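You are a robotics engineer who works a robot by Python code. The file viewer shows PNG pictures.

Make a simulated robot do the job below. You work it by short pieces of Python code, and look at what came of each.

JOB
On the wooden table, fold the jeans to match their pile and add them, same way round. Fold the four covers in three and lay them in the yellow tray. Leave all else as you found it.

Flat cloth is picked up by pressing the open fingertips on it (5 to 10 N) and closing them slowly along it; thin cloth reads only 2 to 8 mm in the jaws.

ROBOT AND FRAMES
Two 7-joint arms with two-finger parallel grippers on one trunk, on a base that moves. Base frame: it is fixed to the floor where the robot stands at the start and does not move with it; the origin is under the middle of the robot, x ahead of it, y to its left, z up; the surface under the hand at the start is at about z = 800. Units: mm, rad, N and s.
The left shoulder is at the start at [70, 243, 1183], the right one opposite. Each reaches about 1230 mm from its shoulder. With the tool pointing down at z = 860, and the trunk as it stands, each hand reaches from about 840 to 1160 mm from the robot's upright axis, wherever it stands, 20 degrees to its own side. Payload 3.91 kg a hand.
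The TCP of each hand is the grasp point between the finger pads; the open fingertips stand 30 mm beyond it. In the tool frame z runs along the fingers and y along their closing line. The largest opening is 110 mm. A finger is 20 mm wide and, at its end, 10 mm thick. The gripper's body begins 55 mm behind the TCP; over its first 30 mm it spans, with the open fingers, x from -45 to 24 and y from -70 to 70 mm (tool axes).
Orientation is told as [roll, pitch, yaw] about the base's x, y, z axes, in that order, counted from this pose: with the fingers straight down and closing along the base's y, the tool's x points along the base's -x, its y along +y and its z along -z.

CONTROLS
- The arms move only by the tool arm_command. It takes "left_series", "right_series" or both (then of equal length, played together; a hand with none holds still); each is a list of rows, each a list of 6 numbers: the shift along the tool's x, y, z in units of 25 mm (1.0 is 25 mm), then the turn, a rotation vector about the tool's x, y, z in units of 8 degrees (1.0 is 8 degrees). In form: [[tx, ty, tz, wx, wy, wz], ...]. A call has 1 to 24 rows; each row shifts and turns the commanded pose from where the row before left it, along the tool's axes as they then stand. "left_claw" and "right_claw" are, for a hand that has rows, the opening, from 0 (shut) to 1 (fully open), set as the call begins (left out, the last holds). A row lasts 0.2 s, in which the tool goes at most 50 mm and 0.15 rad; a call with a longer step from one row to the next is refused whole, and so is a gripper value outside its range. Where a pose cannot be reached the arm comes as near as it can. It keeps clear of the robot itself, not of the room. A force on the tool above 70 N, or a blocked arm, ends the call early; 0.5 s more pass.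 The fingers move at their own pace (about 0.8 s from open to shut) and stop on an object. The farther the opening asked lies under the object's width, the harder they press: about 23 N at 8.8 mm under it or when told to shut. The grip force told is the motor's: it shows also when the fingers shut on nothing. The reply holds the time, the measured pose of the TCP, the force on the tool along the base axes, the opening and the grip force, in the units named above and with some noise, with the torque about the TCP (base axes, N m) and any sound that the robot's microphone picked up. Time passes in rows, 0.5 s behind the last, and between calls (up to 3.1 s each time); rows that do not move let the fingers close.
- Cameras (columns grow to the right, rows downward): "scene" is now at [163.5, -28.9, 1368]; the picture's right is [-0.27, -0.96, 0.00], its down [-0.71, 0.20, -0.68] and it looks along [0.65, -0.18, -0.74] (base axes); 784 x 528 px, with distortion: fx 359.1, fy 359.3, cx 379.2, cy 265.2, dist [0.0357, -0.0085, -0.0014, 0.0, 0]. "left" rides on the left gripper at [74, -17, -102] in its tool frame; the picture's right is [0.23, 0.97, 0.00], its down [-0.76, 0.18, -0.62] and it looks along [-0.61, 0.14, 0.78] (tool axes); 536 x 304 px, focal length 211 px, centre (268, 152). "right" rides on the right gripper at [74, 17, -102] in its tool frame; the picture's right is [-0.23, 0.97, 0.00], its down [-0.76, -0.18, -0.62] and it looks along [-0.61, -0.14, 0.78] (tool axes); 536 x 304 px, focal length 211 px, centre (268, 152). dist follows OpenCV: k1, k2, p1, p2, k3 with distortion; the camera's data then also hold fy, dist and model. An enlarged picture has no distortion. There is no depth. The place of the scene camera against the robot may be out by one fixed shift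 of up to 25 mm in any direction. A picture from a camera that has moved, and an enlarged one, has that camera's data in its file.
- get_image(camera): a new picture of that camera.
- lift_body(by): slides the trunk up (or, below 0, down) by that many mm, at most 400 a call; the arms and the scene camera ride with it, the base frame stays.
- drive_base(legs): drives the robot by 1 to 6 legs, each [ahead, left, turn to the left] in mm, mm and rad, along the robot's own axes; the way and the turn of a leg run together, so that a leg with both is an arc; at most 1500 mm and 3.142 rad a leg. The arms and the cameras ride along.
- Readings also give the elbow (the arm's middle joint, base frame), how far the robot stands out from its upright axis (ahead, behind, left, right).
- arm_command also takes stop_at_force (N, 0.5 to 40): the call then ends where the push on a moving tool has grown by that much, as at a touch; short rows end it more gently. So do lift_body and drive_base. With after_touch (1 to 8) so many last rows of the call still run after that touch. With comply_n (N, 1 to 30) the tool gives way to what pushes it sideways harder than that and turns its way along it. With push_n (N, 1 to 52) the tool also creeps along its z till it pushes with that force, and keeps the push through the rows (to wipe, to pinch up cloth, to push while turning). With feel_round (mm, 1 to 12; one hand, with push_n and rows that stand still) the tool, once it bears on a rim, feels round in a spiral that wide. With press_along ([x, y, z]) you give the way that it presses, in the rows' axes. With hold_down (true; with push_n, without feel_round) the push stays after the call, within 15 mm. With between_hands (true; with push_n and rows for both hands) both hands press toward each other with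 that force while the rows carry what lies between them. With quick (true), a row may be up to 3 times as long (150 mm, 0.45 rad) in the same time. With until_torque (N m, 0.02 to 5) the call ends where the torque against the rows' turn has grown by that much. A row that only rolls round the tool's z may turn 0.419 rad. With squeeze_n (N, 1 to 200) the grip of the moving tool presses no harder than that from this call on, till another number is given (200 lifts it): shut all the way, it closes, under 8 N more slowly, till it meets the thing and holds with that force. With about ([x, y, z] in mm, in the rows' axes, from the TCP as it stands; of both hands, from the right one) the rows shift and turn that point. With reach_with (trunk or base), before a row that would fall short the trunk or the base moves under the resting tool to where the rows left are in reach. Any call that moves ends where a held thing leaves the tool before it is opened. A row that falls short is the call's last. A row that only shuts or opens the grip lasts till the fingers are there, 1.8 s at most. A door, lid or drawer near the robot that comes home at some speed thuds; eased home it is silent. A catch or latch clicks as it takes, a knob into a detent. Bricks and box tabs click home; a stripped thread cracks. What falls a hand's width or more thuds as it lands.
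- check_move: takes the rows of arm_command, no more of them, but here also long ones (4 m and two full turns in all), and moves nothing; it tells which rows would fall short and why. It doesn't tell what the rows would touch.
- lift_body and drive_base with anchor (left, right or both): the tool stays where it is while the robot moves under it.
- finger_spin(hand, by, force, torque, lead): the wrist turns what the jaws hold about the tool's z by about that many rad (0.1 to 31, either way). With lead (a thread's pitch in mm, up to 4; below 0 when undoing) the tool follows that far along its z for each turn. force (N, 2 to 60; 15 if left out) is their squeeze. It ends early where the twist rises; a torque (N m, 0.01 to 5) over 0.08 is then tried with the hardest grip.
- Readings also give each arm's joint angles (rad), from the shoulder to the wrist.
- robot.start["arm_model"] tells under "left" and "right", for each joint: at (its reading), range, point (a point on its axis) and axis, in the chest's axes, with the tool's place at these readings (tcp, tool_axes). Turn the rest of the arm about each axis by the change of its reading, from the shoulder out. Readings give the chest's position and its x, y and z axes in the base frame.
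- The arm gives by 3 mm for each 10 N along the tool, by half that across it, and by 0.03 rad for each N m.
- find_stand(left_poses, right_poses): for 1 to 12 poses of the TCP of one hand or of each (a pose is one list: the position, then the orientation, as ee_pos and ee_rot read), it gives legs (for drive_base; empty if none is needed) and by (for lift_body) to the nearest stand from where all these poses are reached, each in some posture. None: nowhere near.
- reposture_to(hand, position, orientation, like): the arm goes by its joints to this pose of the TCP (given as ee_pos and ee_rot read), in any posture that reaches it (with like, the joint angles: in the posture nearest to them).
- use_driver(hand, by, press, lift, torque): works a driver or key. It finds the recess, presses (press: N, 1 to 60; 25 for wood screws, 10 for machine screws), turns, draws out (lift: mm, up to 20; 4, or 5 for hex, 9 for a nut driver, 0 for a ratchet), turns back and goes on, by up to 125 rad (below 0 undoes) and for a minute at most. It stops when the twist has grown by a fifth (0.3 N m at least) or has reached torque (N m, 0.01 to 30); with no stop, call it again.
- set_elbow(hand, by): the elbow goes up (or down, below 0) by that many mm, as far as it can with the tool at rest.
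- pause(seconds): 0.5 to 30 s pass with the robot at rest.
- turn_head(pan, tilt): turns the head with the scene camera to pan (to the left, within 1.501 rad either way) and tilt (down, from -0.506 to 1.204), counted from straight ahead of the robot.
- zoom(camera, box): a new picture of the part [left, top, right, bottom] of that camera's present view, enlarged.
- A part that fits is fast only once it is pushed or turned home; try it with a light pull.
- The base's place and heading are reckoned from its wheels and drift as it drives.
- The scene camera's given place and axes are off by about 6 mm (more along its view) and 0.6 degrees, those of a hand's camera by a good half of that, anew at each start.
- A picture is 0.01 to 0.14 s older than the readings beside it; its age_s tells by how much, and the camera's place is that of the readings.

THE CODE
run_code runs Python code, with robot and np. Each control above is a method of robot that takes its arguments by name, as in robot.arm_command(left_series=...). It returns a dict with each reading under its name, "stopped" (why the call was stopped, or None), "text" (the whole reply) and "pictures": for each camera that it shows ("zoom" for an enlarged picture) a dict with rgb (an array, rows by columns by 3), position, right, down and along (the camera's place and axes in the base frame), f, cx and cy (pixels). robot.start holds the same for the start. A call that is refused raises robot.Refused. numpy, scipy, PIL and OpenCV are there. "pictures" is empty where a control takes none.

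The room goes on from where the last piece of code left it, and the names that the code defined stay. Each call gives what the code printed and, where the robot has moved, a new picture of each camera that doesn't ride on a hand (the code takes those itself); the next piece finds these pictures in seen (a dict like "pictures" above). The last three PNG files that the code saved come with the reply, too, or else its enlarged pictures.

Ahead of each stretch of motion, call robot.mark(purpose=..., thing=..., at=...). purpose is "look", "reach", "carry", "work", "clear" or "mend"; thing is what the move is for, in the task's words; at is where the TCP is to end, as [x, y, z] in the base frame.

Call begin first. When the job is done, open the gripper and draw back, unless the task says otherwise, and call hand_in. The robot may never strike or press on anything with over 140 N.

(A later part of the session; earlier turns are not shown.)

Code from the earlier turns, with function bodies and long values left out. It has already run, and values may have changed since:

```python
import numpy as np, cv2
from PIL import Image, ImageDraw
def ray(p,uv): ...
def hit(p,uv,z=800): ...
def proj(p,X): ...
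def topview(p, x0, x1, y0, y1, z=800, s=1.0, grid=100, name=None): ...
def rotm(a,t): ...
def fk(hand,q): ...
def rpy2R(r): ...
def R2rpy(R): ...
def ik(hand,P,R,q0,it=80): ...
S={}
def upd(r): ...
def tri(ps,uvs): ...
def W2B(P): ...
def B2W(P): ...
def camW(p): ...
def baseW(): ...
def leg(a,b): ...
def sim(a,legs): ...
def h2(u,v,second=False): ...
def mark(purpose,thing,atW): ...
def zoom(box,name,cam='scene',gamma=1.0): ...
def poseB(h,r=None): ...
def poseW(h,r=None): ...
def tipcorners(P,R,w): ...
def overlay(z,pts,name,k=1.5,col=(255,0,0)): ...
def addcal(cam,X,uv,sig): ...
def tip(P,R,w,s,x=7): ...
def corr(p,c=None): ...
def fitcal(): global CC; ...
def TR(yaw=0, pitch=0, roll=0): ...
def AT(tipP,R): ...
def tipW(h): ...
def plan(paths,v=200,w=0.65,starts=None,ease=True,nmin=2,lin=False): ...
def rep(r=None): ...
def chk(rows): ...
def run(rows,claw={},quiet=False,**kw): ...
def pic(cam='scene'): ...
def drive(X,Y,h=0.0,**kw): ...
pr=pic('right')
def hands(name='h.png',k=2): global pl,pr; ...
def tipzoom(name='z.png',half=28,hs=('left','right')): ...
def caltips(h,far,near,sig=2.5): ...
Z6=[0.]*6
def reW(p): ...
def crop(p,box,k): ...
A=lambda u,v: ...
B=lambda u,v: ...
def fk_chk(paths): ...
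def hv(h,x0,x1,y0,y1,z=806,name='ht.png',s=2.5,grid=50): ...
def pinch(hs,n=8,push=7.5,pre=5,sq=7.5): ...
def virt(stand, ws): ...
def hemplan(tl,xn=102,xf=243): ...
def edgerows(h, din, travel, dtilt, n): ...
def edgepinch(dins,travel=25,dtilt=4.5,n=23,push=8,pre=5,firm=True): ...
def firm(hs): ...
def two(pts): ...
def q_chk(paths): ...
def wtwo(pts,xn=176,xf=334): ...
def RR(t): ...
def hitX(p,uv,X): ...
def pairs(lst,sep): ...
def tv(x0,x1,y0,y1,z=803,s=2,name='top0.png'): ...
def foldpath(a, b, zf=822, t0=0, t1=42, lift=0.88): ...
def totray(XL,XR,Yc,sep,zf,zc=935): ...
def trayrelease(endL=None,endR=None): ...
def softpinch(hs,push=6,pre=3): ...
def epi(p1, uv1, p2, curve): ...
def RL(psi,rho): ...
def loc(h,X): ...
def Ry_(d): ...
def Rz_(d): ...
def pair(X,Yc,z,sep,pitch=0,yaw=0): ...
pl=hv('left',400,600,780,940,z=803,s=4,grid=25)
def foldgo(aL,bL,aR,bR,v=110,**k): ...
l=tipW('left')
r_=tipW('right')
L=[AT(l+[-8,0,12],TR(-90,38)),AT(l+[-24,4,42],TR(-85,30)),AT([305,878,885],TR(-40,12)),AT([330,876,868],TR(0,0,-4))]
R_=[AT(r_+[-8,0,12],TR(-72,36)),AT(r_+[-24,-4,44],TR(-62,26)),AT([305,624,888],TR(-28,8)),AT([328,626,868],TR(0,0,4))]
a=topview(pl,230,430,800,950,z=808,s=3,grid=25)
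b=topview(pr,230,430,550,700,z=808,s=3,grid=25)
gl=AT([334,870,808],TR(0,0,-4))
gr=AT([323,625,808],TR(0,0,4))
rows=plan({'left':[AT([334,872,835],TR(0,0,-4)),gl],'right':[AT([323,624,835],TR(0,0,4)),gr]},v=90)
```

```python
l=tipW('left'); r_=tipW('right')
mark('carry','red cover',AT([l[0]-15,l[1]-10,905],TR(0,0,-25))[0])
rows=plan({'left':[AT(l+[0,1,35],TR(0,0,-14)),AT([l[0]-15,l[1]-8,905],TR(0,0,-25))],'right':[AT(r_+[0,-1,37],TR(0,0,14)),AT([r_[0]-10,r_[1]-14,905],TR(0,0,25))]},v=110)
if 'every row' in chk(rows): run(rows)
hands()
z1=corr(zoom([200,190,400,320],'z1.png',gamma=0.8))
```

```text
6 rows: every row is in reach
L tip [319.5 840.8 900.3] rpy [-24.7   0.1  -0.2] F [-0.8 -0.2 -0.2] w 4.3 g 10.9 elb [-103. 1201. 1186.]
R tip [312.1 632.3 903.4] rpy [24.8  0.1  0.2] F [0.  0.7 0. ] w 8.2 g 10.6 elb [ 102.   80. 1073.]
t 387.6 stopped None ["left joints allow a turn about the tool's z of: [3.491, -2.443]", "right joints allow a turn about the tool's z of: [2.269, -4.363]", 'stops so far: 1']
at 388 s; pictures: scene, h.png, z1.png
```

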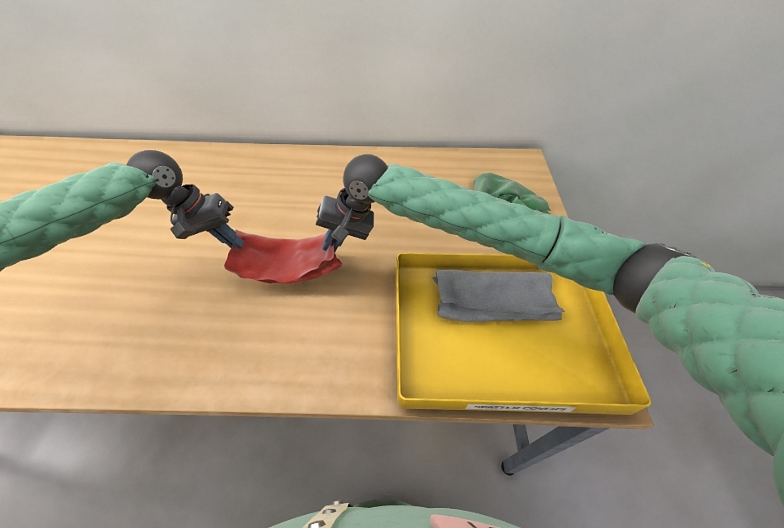

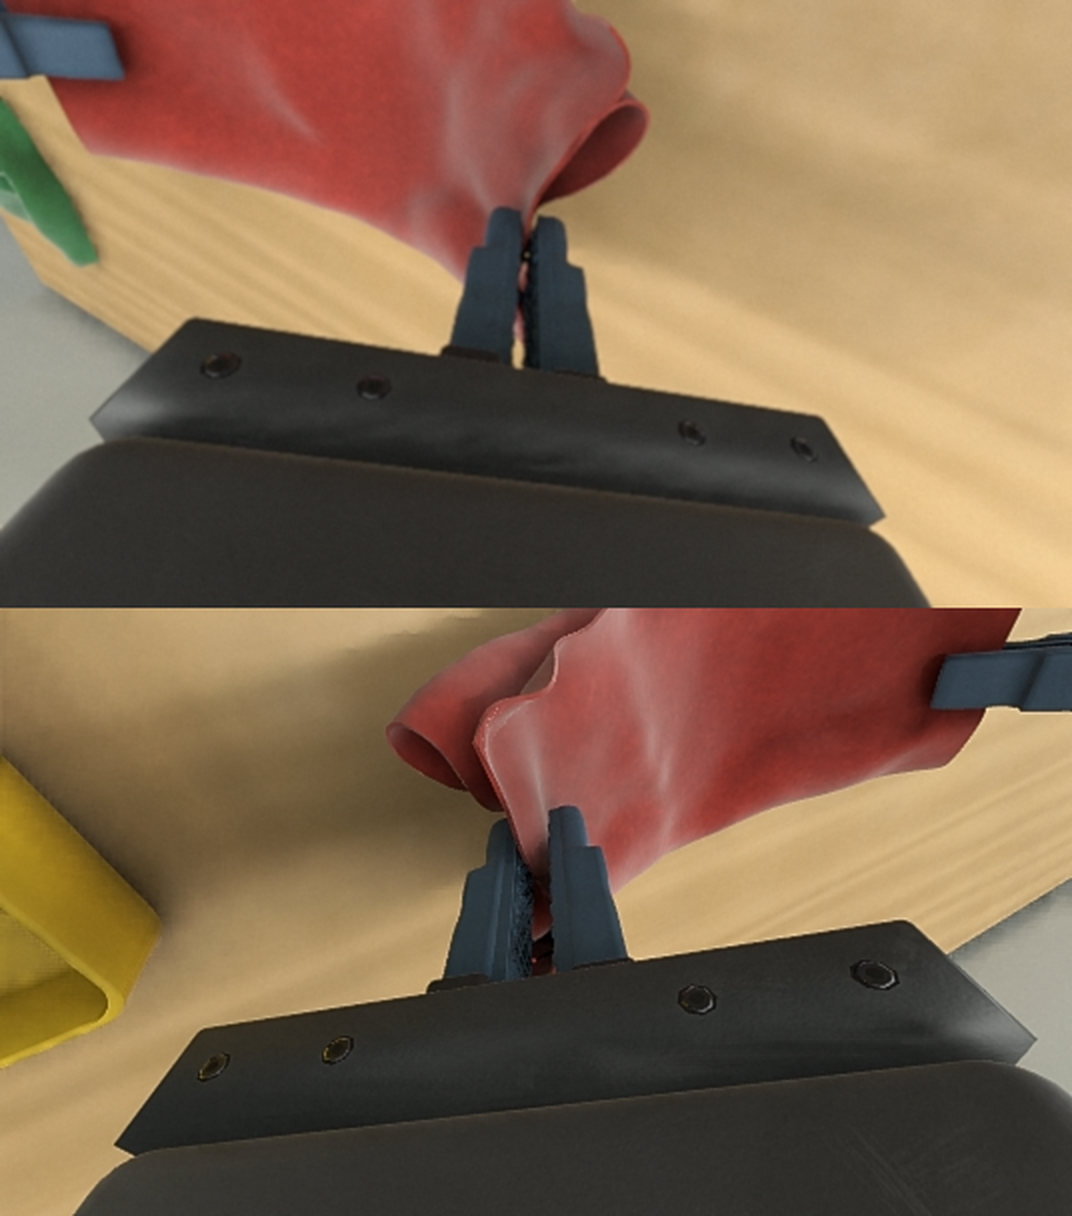

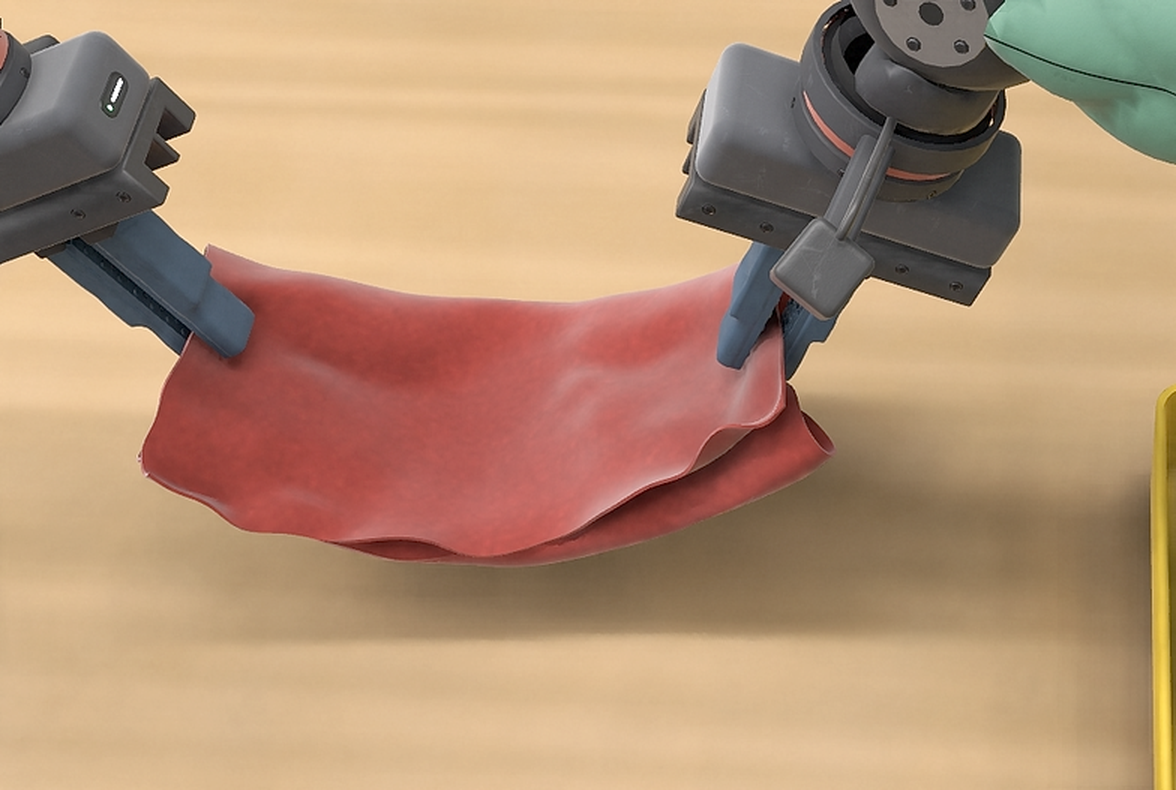

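```python
def P2(X,Yc,z,sep,t,dx=0): return AT([X+dx,Yc+sep/2,z],TR(0,0,-t)),AT([X-dx,Yc-sep/2,z],TR(0,0,t))
ps=[P2(255,600,935,214,25,2),P2(115,310,935,214,25),P2(88,243,895,214,26)]
mark('carry','red cover',P2(85,238,819,214,28)[0][0])
rows=plan({'left':[p[0] for p in ps],'right':[p[1] for p in ps]},v=190)
if 'every row' in chk(rows): run(rows)
if S['right_elbow'][2]>1040 and S['left_elbow'][2]>1040 and not S['stopped']:
    p=P2(85,238,820,213,28)
    run(plan({'left':[p[0]],'right':[p[1]]},v=110))
hands()
```

```text
16 rows: every row is in reach
L tip [ 88.3 349.9 896.9] rpy [-26.3   0.3   0.1] F [-0.3 -0.3 -0.2] w 4.3 g 11.0 elb [  21.  938. 1000.]
R tip [ 88.5 135.3 891.9] rpy [26.2 -0.2  0.1] F [-0.1  0.5  0. ] w 8.2 g 11.1 elb [-242. -279. 1303.]
t 392.1 stopped None ["left joints allow a turn about the tool's z of: [6.109, -2.269]", "right joints allow a turn about the tool's z of: [2.269, -3.491]", 'stops so far: 1']
at 392 s; pictures: scene, h.png
```

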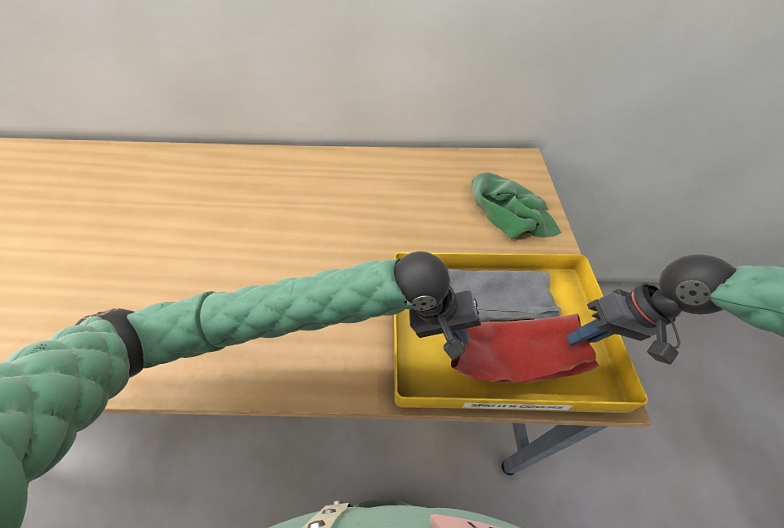

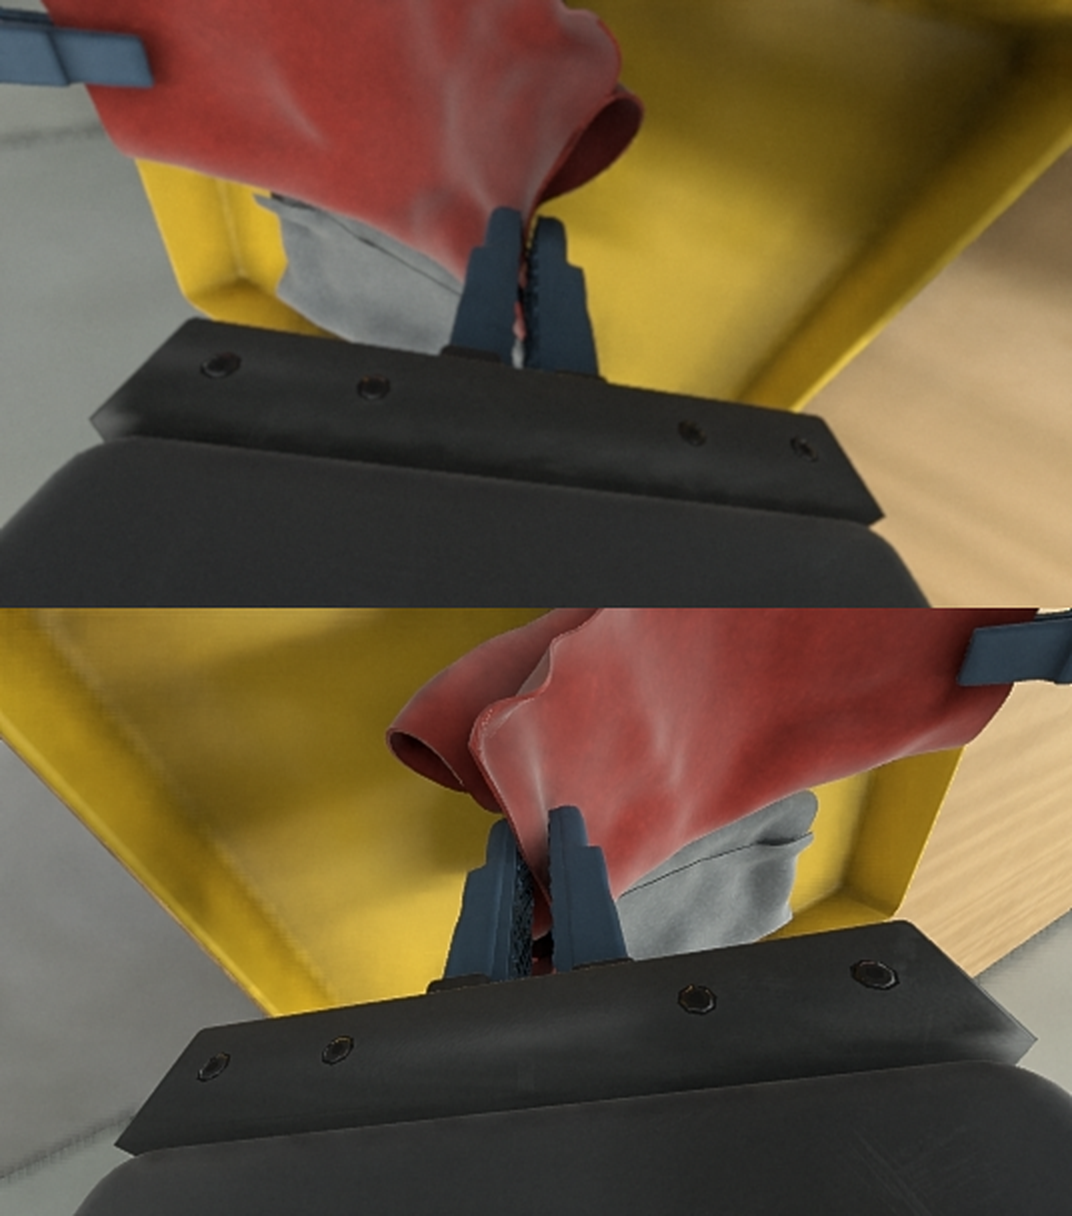

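```python
mark('carry','red cover',P2(85,238,819,214,28)[0][0])
r=upd(robot.set_elbow(hand='left',by=130)); print(S['left_elbow'],r['stopped'],S['left_joint angles'])
p=P2(85,238,820,213,28)
run(plan({'left':[p[0]],'right':[p[1]]},v=110))
hands()
zz=tv(-60,400,-40,520,z=810,s=1.7)
```

```text
[1384.0, 34.0, 1131.0] None [1.052, 0.468, -1.684, 2.154, 0.913, -1.091, 1.744]
L tip [ 85.3 345.6 820.2] rpy [-27.8  -0.3   0.1] F [-0.6  0.2  0.6] w 4.3 g 10.3 elb [ 100.  946. 1091.]
R tip [ 85.4 131.1 819.8] rpy [28.   0.  -0.3] F [-0.2  0.1  0.7] w 8.2 g 10.5 elb [-233. -271. 1268.]
t 395.1 stopped None ["left joints allow a turn about the tool's z of: [5.934, -2.269]", "right joints allow a turn about the tool's z of: [2.443, -3.491]", 'stops so far: 1']
at 395 s; pictures: scene, h.png, top0.png
```

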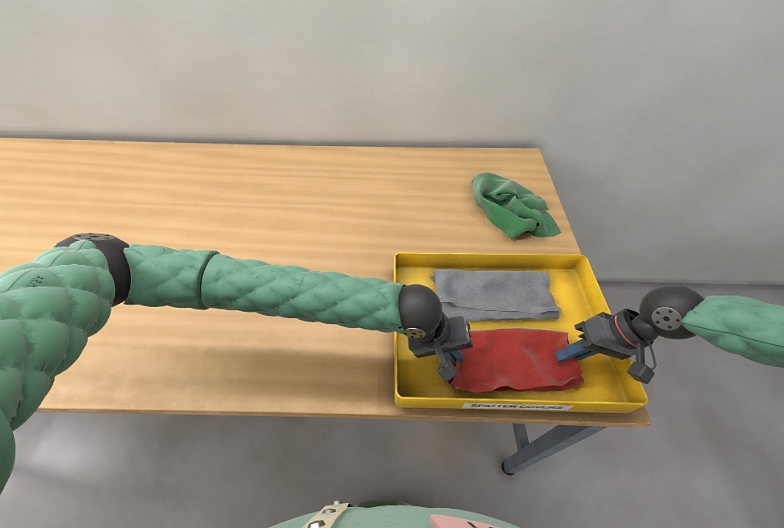

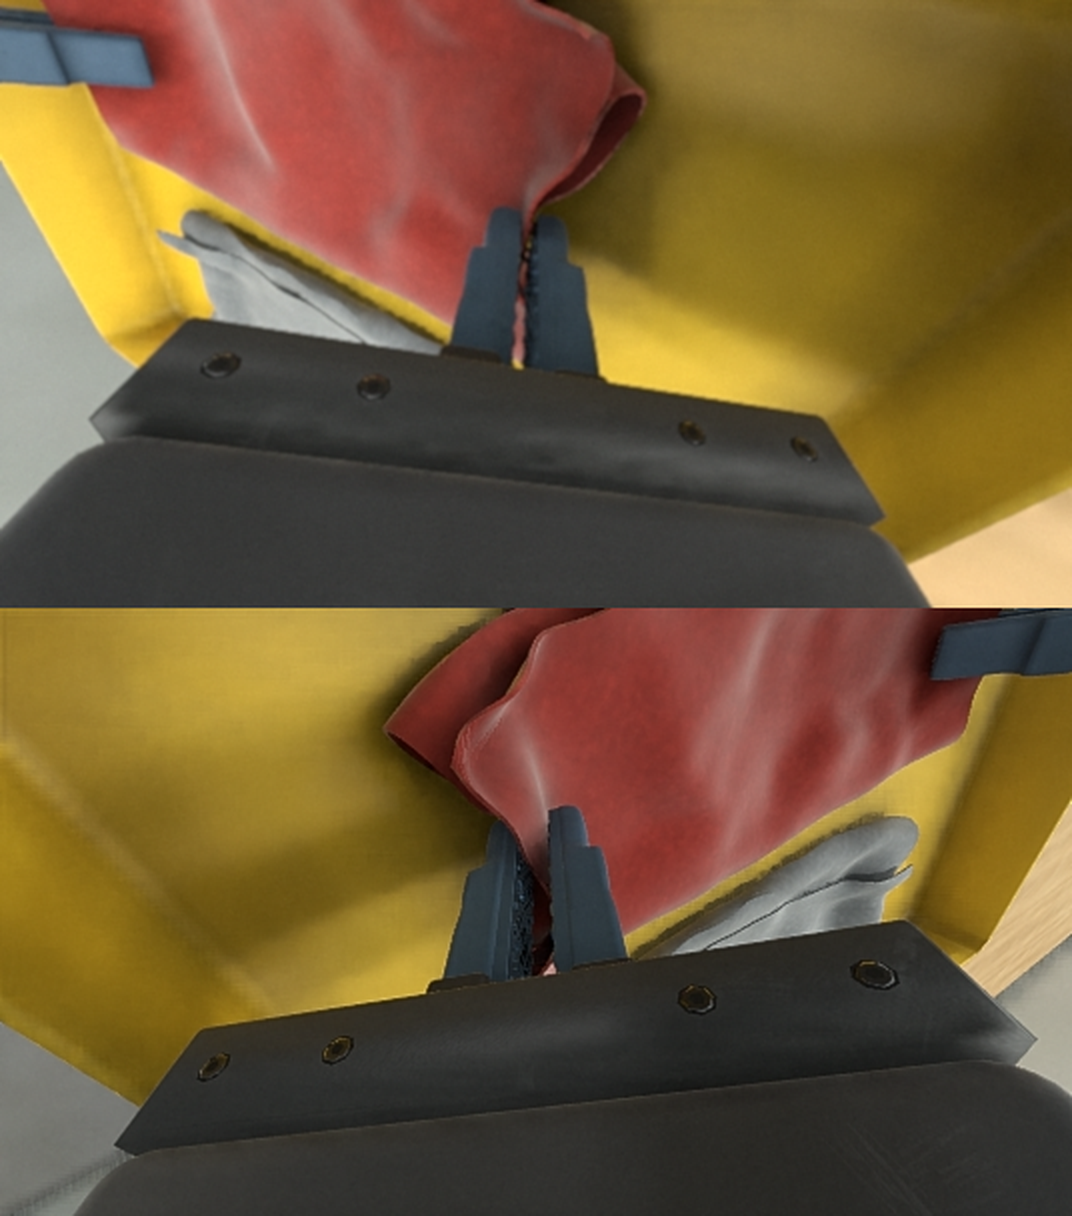

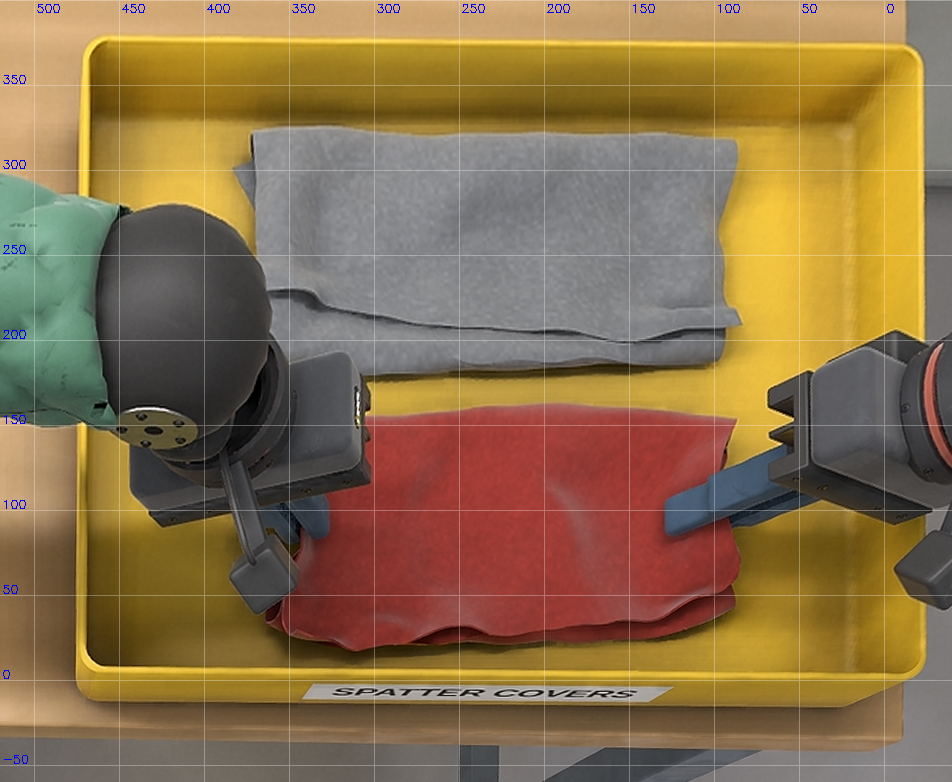

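```python
zg=corr(zoom([455,160,580,250],'z1.png',gamma=0.7))
topview(zg,380,760,-40,300,z=805,s=2.5,grid=50,name='top0.png');
```

```text
at 395 s; pictures: z1.png, top0.png
```

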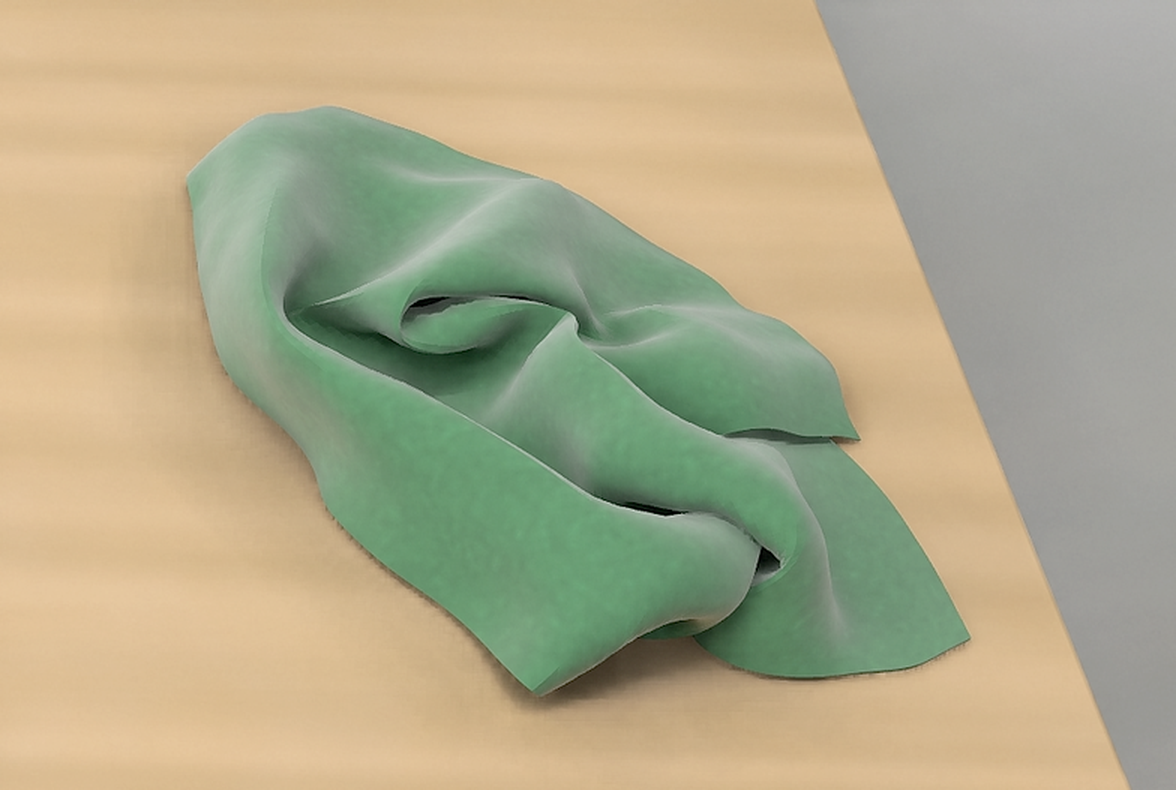

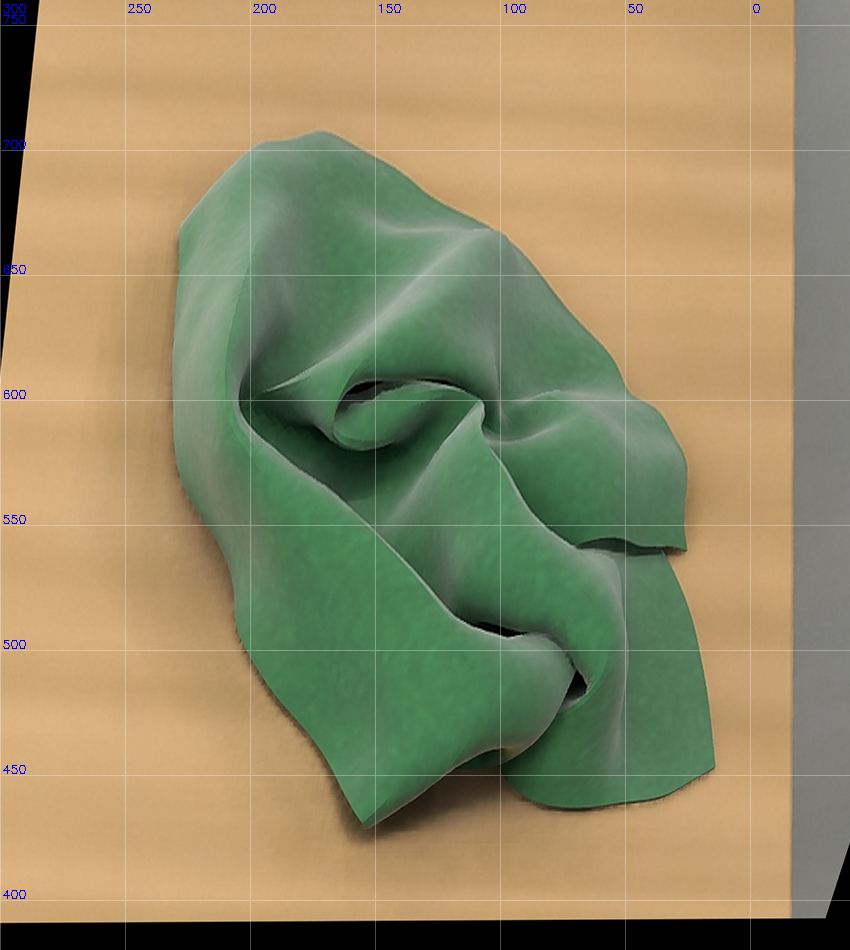

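```python
def CP(h,C,ang,z,roll=0,w=44,off=6,side=16,yaw=None):
    # corner pinch pose; ang: direction (deg) from the short edge into the cloth
    u=np.array([np.cos(np.radians(ang)),np.sin(np.radians(ang)),0]); sg=-1 if h=='left' else 1
    s=sg*np.array([-u[1],u[0],0]); G=np.array([C[0],C[1],z])+side*s+(w/2-off)*u
    return AT(G,Rz_(ang)@TR(sg*90 if yaw is None else yaw,0,sg*roll)),u
hl,ul=CP('left',(424,160),30,875,roll=15); hr,ur=CP('right',(449,8),14,875,roll=5)
l=tipW('left'); r_=tipW('right')
L=[AT(l+[0,26,24],TR(0,0,-28)),AT(l+[10,38,85],TR(-5,0,-22)),AT([290,270,930],TR(-35,0,-16)),hl]
R_=[AT(r_+[0,-30,26],TR(0,0,28)),AT(r_+[10,-45,85],TR(8,0,22)),AT([290,45,930],TR(60,0,10)),hr]
print(q_chk({'left':L+[CP('left',(428,153),30,803,roll=15)[0]],'right':R_+[CP('right',(453,14),14,803,roll=0)[0]]}))
```

```text
OK
at 395 s; pictures: scene
```

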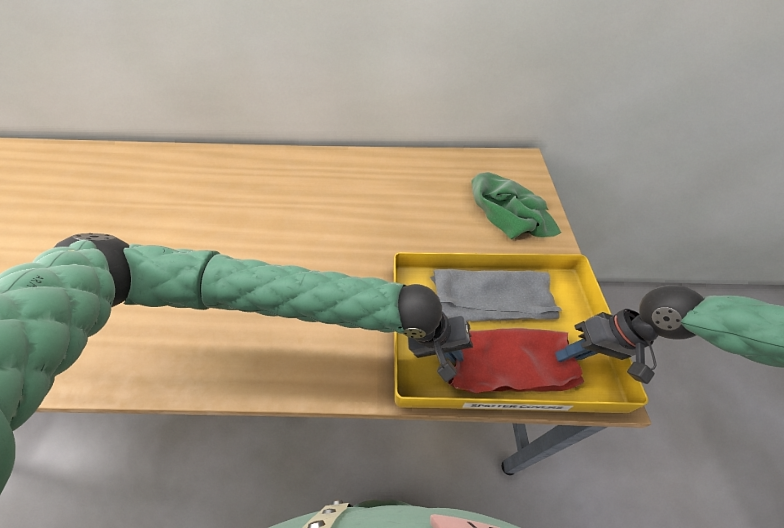

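```python
mark('clear','red cover',L[1][0])
run({'left':[Z6],'right':[Z6]},claw={'left':.27,'right':.27},quiet=True)
rows=plan({'left':L,'right':R_},v=180,w=0.7)
if 'every row' in chk(rows):
    run({h:rows[h][:4] for h in rows},quiet=True)
    mark('reach','green cover',hl[0])
    run({h:rows[h][4:] for h in rows},claw={'left':.4,'right':.4})
hands()
a=topview(pl,390,640,-30,260,z=805,s=2.6,grid=25); b=topview(pr,390,640,-30,260,z=805,s=2.6,grid=25)
Image.fromarray(np.hstack([a,b])).save('ht.png')
```

```text
17 rows: every row is in reach
L tip [445.9 155.1 874.3] rpy [ -0.2 -15.  -60.1] F [-0.3 -0.2 -0.2] w 44.2 g 0.0 elb [ 207.  650. 1231.]
R tip [461.   29.  875.5] rpy [ 1.000e-01 -5.200e+00  1.042e+02] F [0.2 0.4 0.3] w 44.2 g 0.1 elb [  -8. -157. 1191.]
t 400.4 stopped None ["left joints allow a turn about the tool's z of: [3.142, -2.967]", "right joints allow a turn about the tool's z of: [4.538, -1.571]", 'stops so far: 1']
at 400 s; pictures: scene, h.png, ht.png
```

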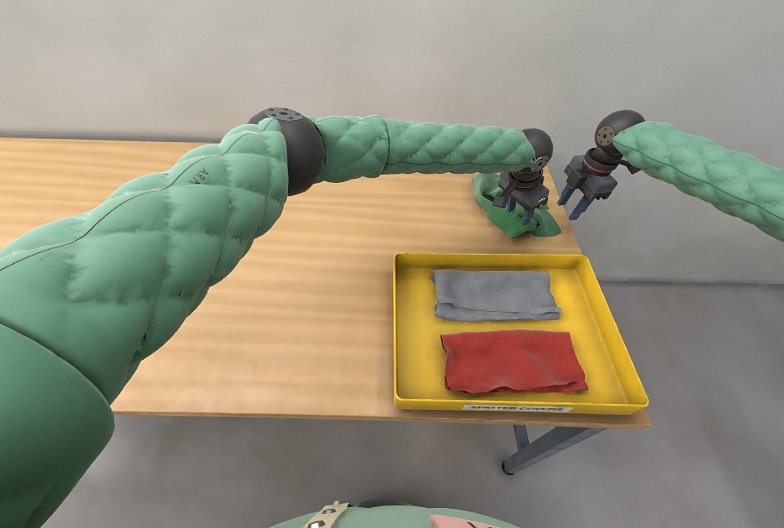

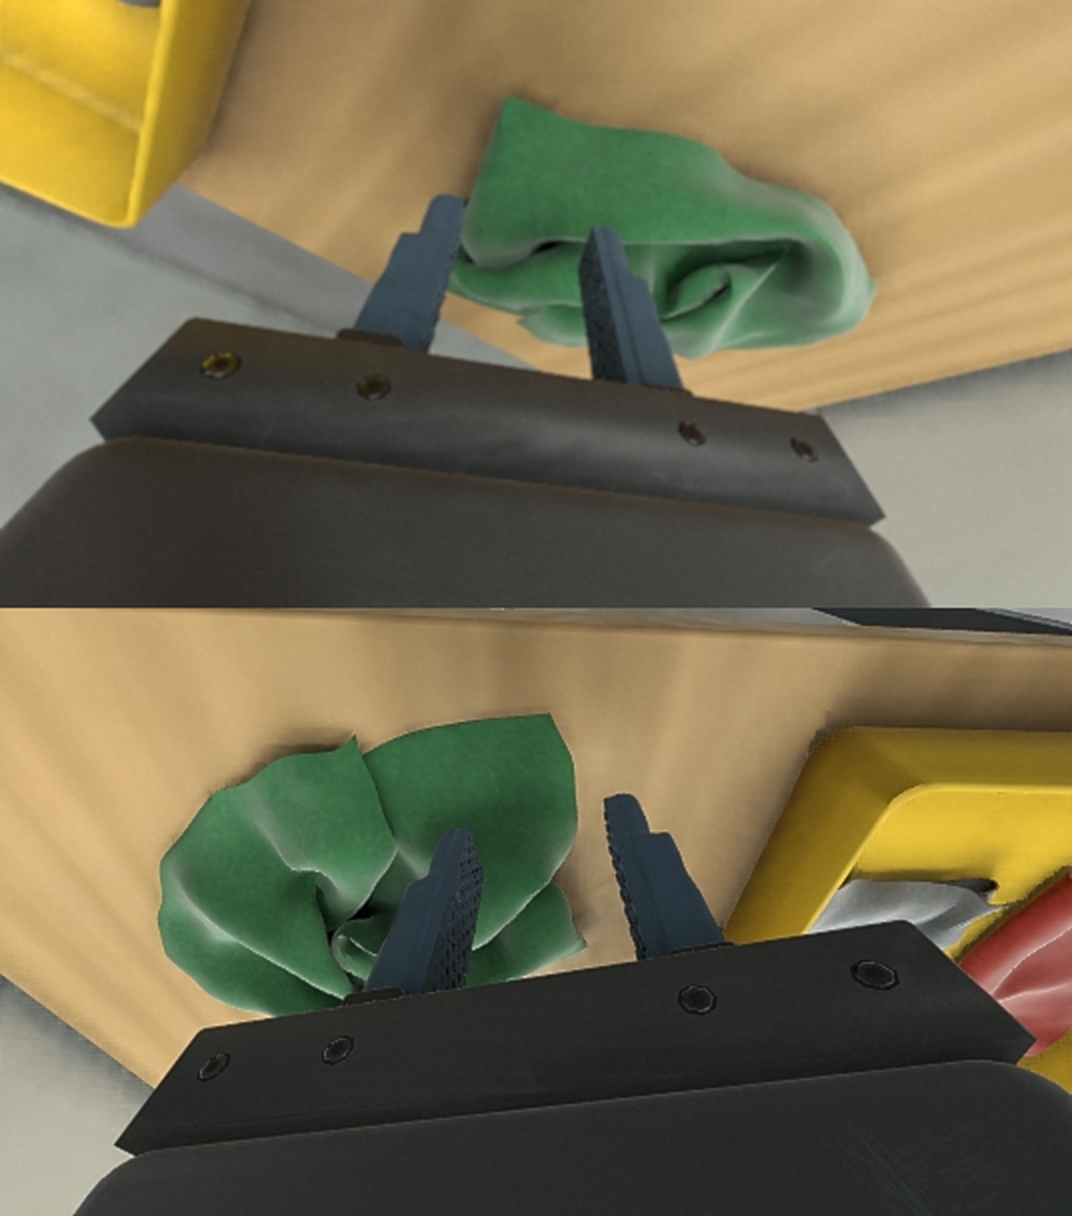

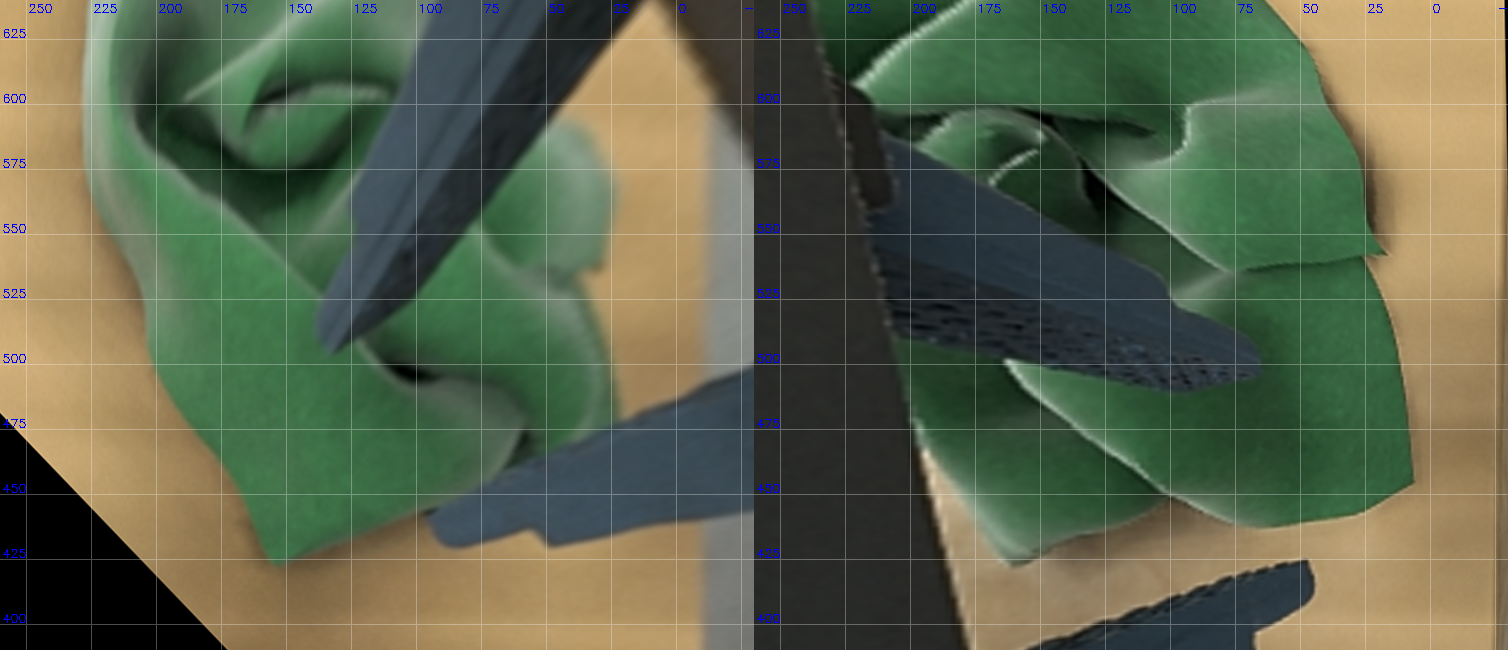

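```python
z1=corr(zoom([495,215,565,250],'z1.png',gamma=0.7))
z2=zoom([215,35,315,115],'z2.png',cam='left',gamma=0.7)
z3=zoom([230,110,320,195],'z3.png',cam='right',gamma=0.6)
```

```text
at 400 s; pictures: z1.png, z2.png, z3.png
```

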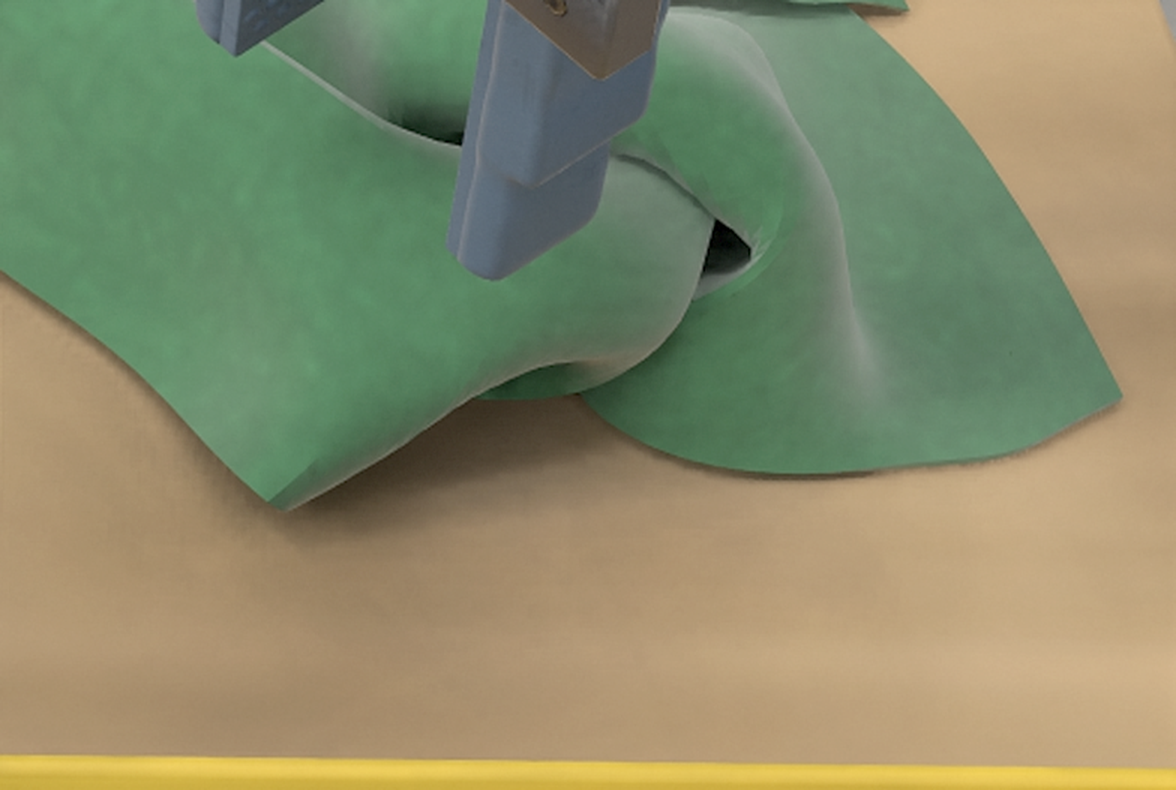

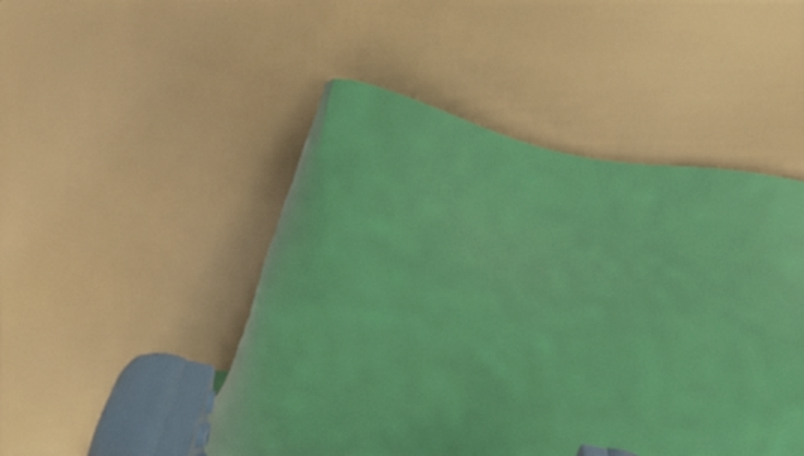

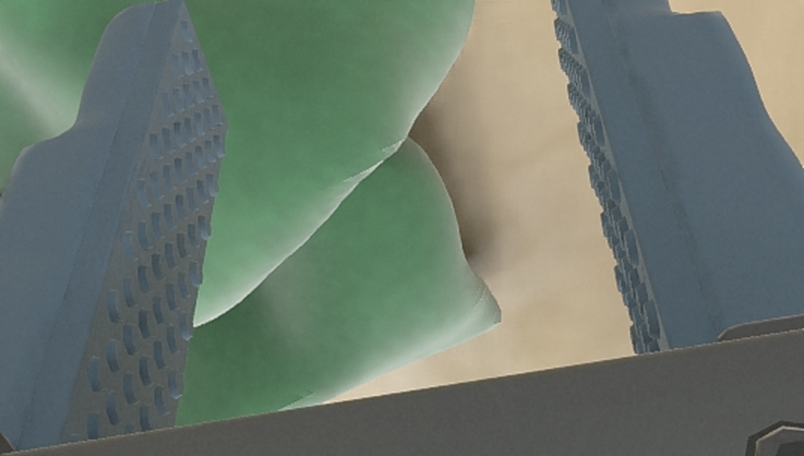

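```python
z3=zoom([70,40,300,210],'z3.png',cam='right',gamma=0.6)
z4=zoom([130,50,230,200],'z4.png',cam='right',gamma=0.55)
z2=zoom([220,80,445,190],'z2.png',cam='left',gamma=0.65)
```

```text
at 400 s; pictures: z3.png, z4.png, z2.png
```

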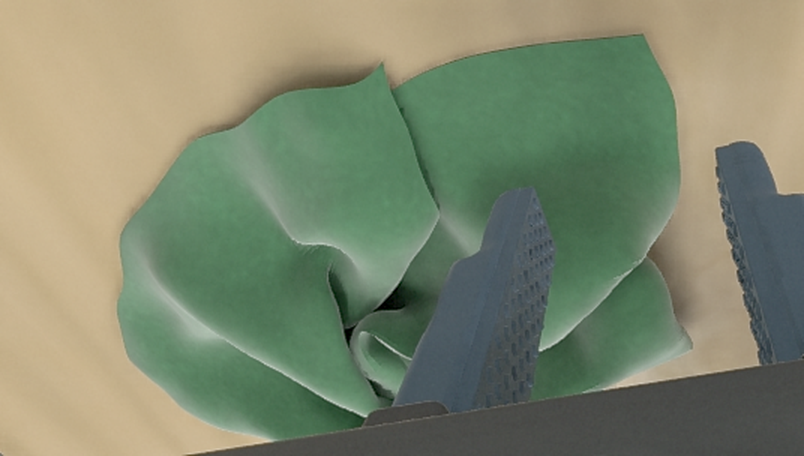

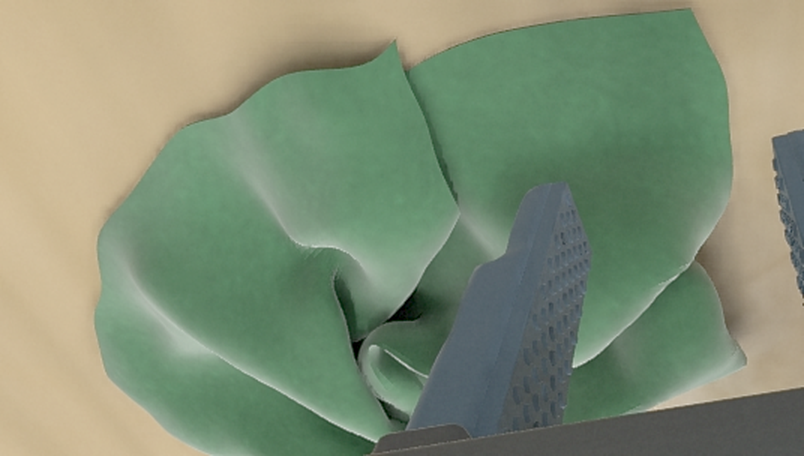

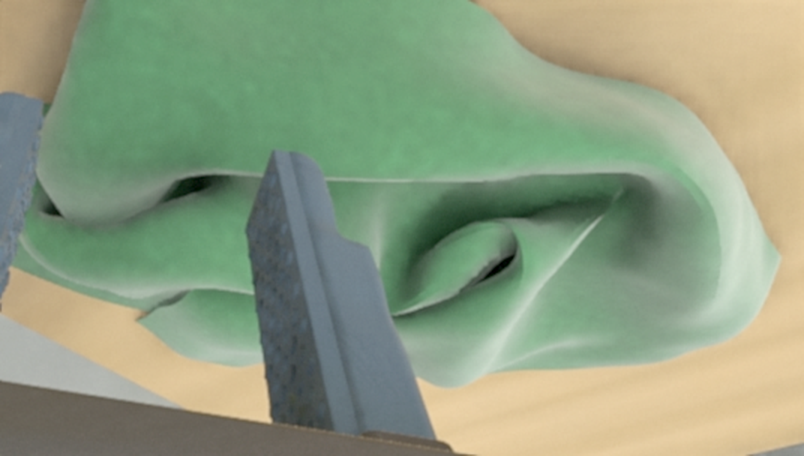

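```python
print(S['stands out'],S['trunk travel left (down, up)'],baseW())
gB,uB=CP('left',(453,8),103,803); print(gB[0].round())
for st in [(-376,500,0),(-376,440,0),(-376,410,0),(-376,470,-.2),(-376,500,-.3),(-376,450,-.2),(-376,440,-.15)]:
    out=[]
    for pit in (0,12):
        P,R=gB; T=P+30*R[:,2]; g=AT(T,Ry_(-pit)@R)
        out.append(q_chk({'left':virt(st,[g])})[:60].strip())
    print(st,out)
```

```text
[900.0, 270.0, 310.0, 750.0] [-828.0, 112.0] [-3.76661256e+02  5.00360640e+02 -2.73504462e-04]
[465.  27. 833.]
(-376, 500, 0) ['left hand would fall short: row 1 (row 1: joint 2 at its end', 'left hand would fall short: row 1 (row 1: the arm would meet']
(-376, 440, 0) ['left hand would fall short: row 1 (row 1: joint 2 at its end', 'left hand would fall short: row 1 (row 1: joint 2 at its end']
(-376, 410, 0) ['left hand would fall short: row 1 (row 1: joint 2 at its end', 'OK']
(-376, 470, -0.2) ['OK', 'OK']
(-376, 500, -0.3) ['OK', 'OK']
(-376, 450, -0.2) ['OK', 'OK']
(-376, 440, -0.15) ['OK', 'OK']
at 400 s; pictures: scene
```

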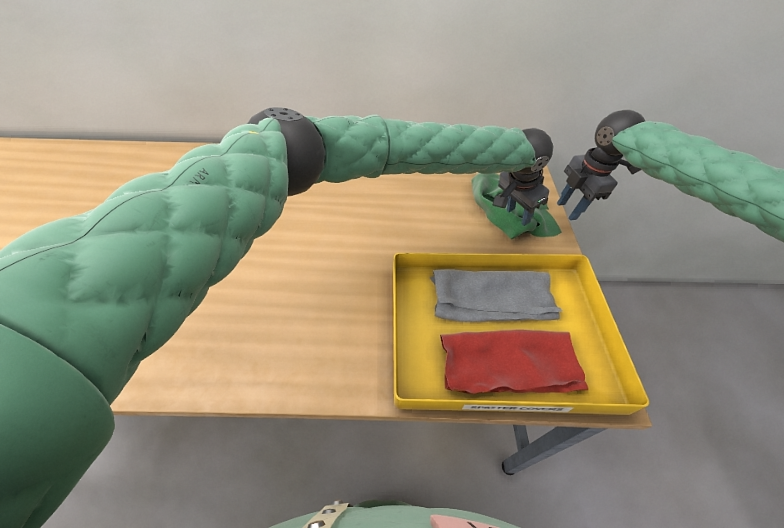

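```python
st=(-376,500,-.28)
hB=CP('left',(453,8),103,850)[0]; wR=AT([560,-120,890],TR(100,0,10)); mB=AT([425,135,870],TR(-10,0,-15)); gC=CP('right',(542,18),15,803)[0]
print(q_chk({'left':virt(st,[poseW('left'),hB,gB,mB,mB]),'right':virt(st,[poseW('right'),wR,wR,wR,gC])}))
```

```text
left hand would fall short: row 3 (row 3: the arm is stretched; short by 7.0 mm and 0.0 rad; another posture of the arm reaches th
at 400 s; pictures: scene
```

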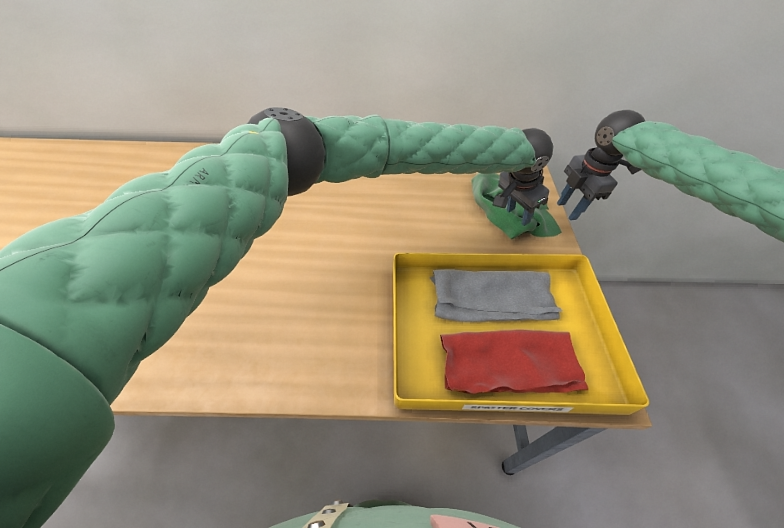

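```python
for st in [(-376,470,-.25),(-376,460,-.25),(-376,450,-.22),(-376,470,-.3)]:
    print(st,q_chk({'left':virt(st,[poseW('left'),hB,gB,(gB[0]+[0,0,-8],gB[1]),mB,mB]),'right':virt(st,[poseW('right'),wR,wR,wR,wR,gC])}))
```

```text
(-376, 470, -0.25) OK
(-376, 460, -0.25) OK
(-376, 450, -0.22) OK
(-376, 470, -0.3) right hand would fall short: row 2, 3, 4, 5 (row 2: the arm is stretched; short by 6.0 mm and 0.0 rad; another posture of the arm
at 400 s; pictures: scene
```

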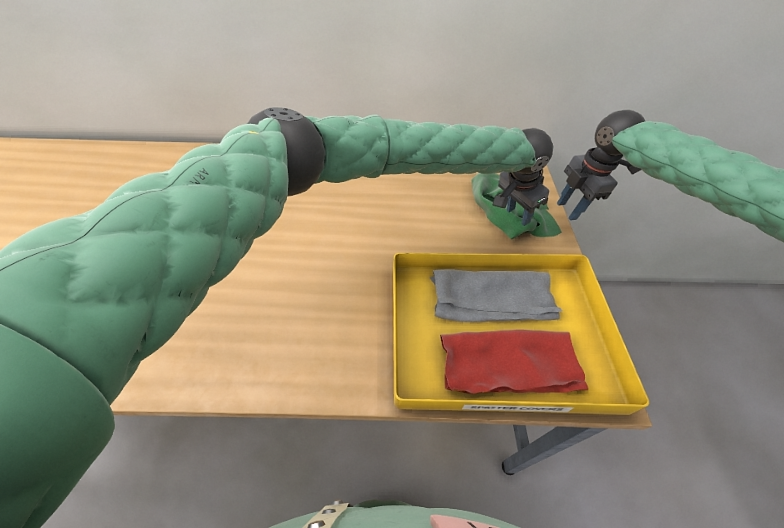

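```python
mark('reach','green cover',hB[0])
drive(-376,452,-.21,anchor='left')
print(tipW('left').round(),tipW('right').round(),S['left_elbow'],S['right_elbow'])
wR=AT([480,-150,890],TR(100,0,8))
rows=plan({'left':[AT([452,85,885],TR(-25,0,-6)),hB],'right':[AT((tipW('right')+[480,-150,890])/2,TR(96,0,6)),wR]},v=150,w=0.7)
if 'every row' in chk(rows): run(rows)
pl=hv('left',400,640,-50,150,z=802,s=3.2,grid=25)
```

```text
base [-3.73637e+02  4.47097e+02 -2.10000e-01] None ['stops so far: 1']
[445. 153. 874.] [ 345. -185.  875.] [1078.0, -45.0, 1246.0] [254.0, 564.0, 1191.0]
11 rows: every row is in reach
L tip [464.2  28.  850.4] rpy [ 0.2 -0.1 13. ] F [ 0.  -0.2  0.3] w 44.2 g 0.0 elb [ 213.  453. 1221.]
R tip [ 479.8 -149.1  890.4] rpy [ -1.4  -7.7 100. ] F [-0.1  0.3  0.6] w 44.2 g 0.1 elb [ -28. -188. 1186.]
t 405.4 stopped None ["left joints allow a turn about the tool's z of: [4.189, -1.745]", "right joints allow a turn about the tool's z of: [4.712, -1.222]", 'stops so far: 1']
at 405 s; pictures: scene, ht.png
```

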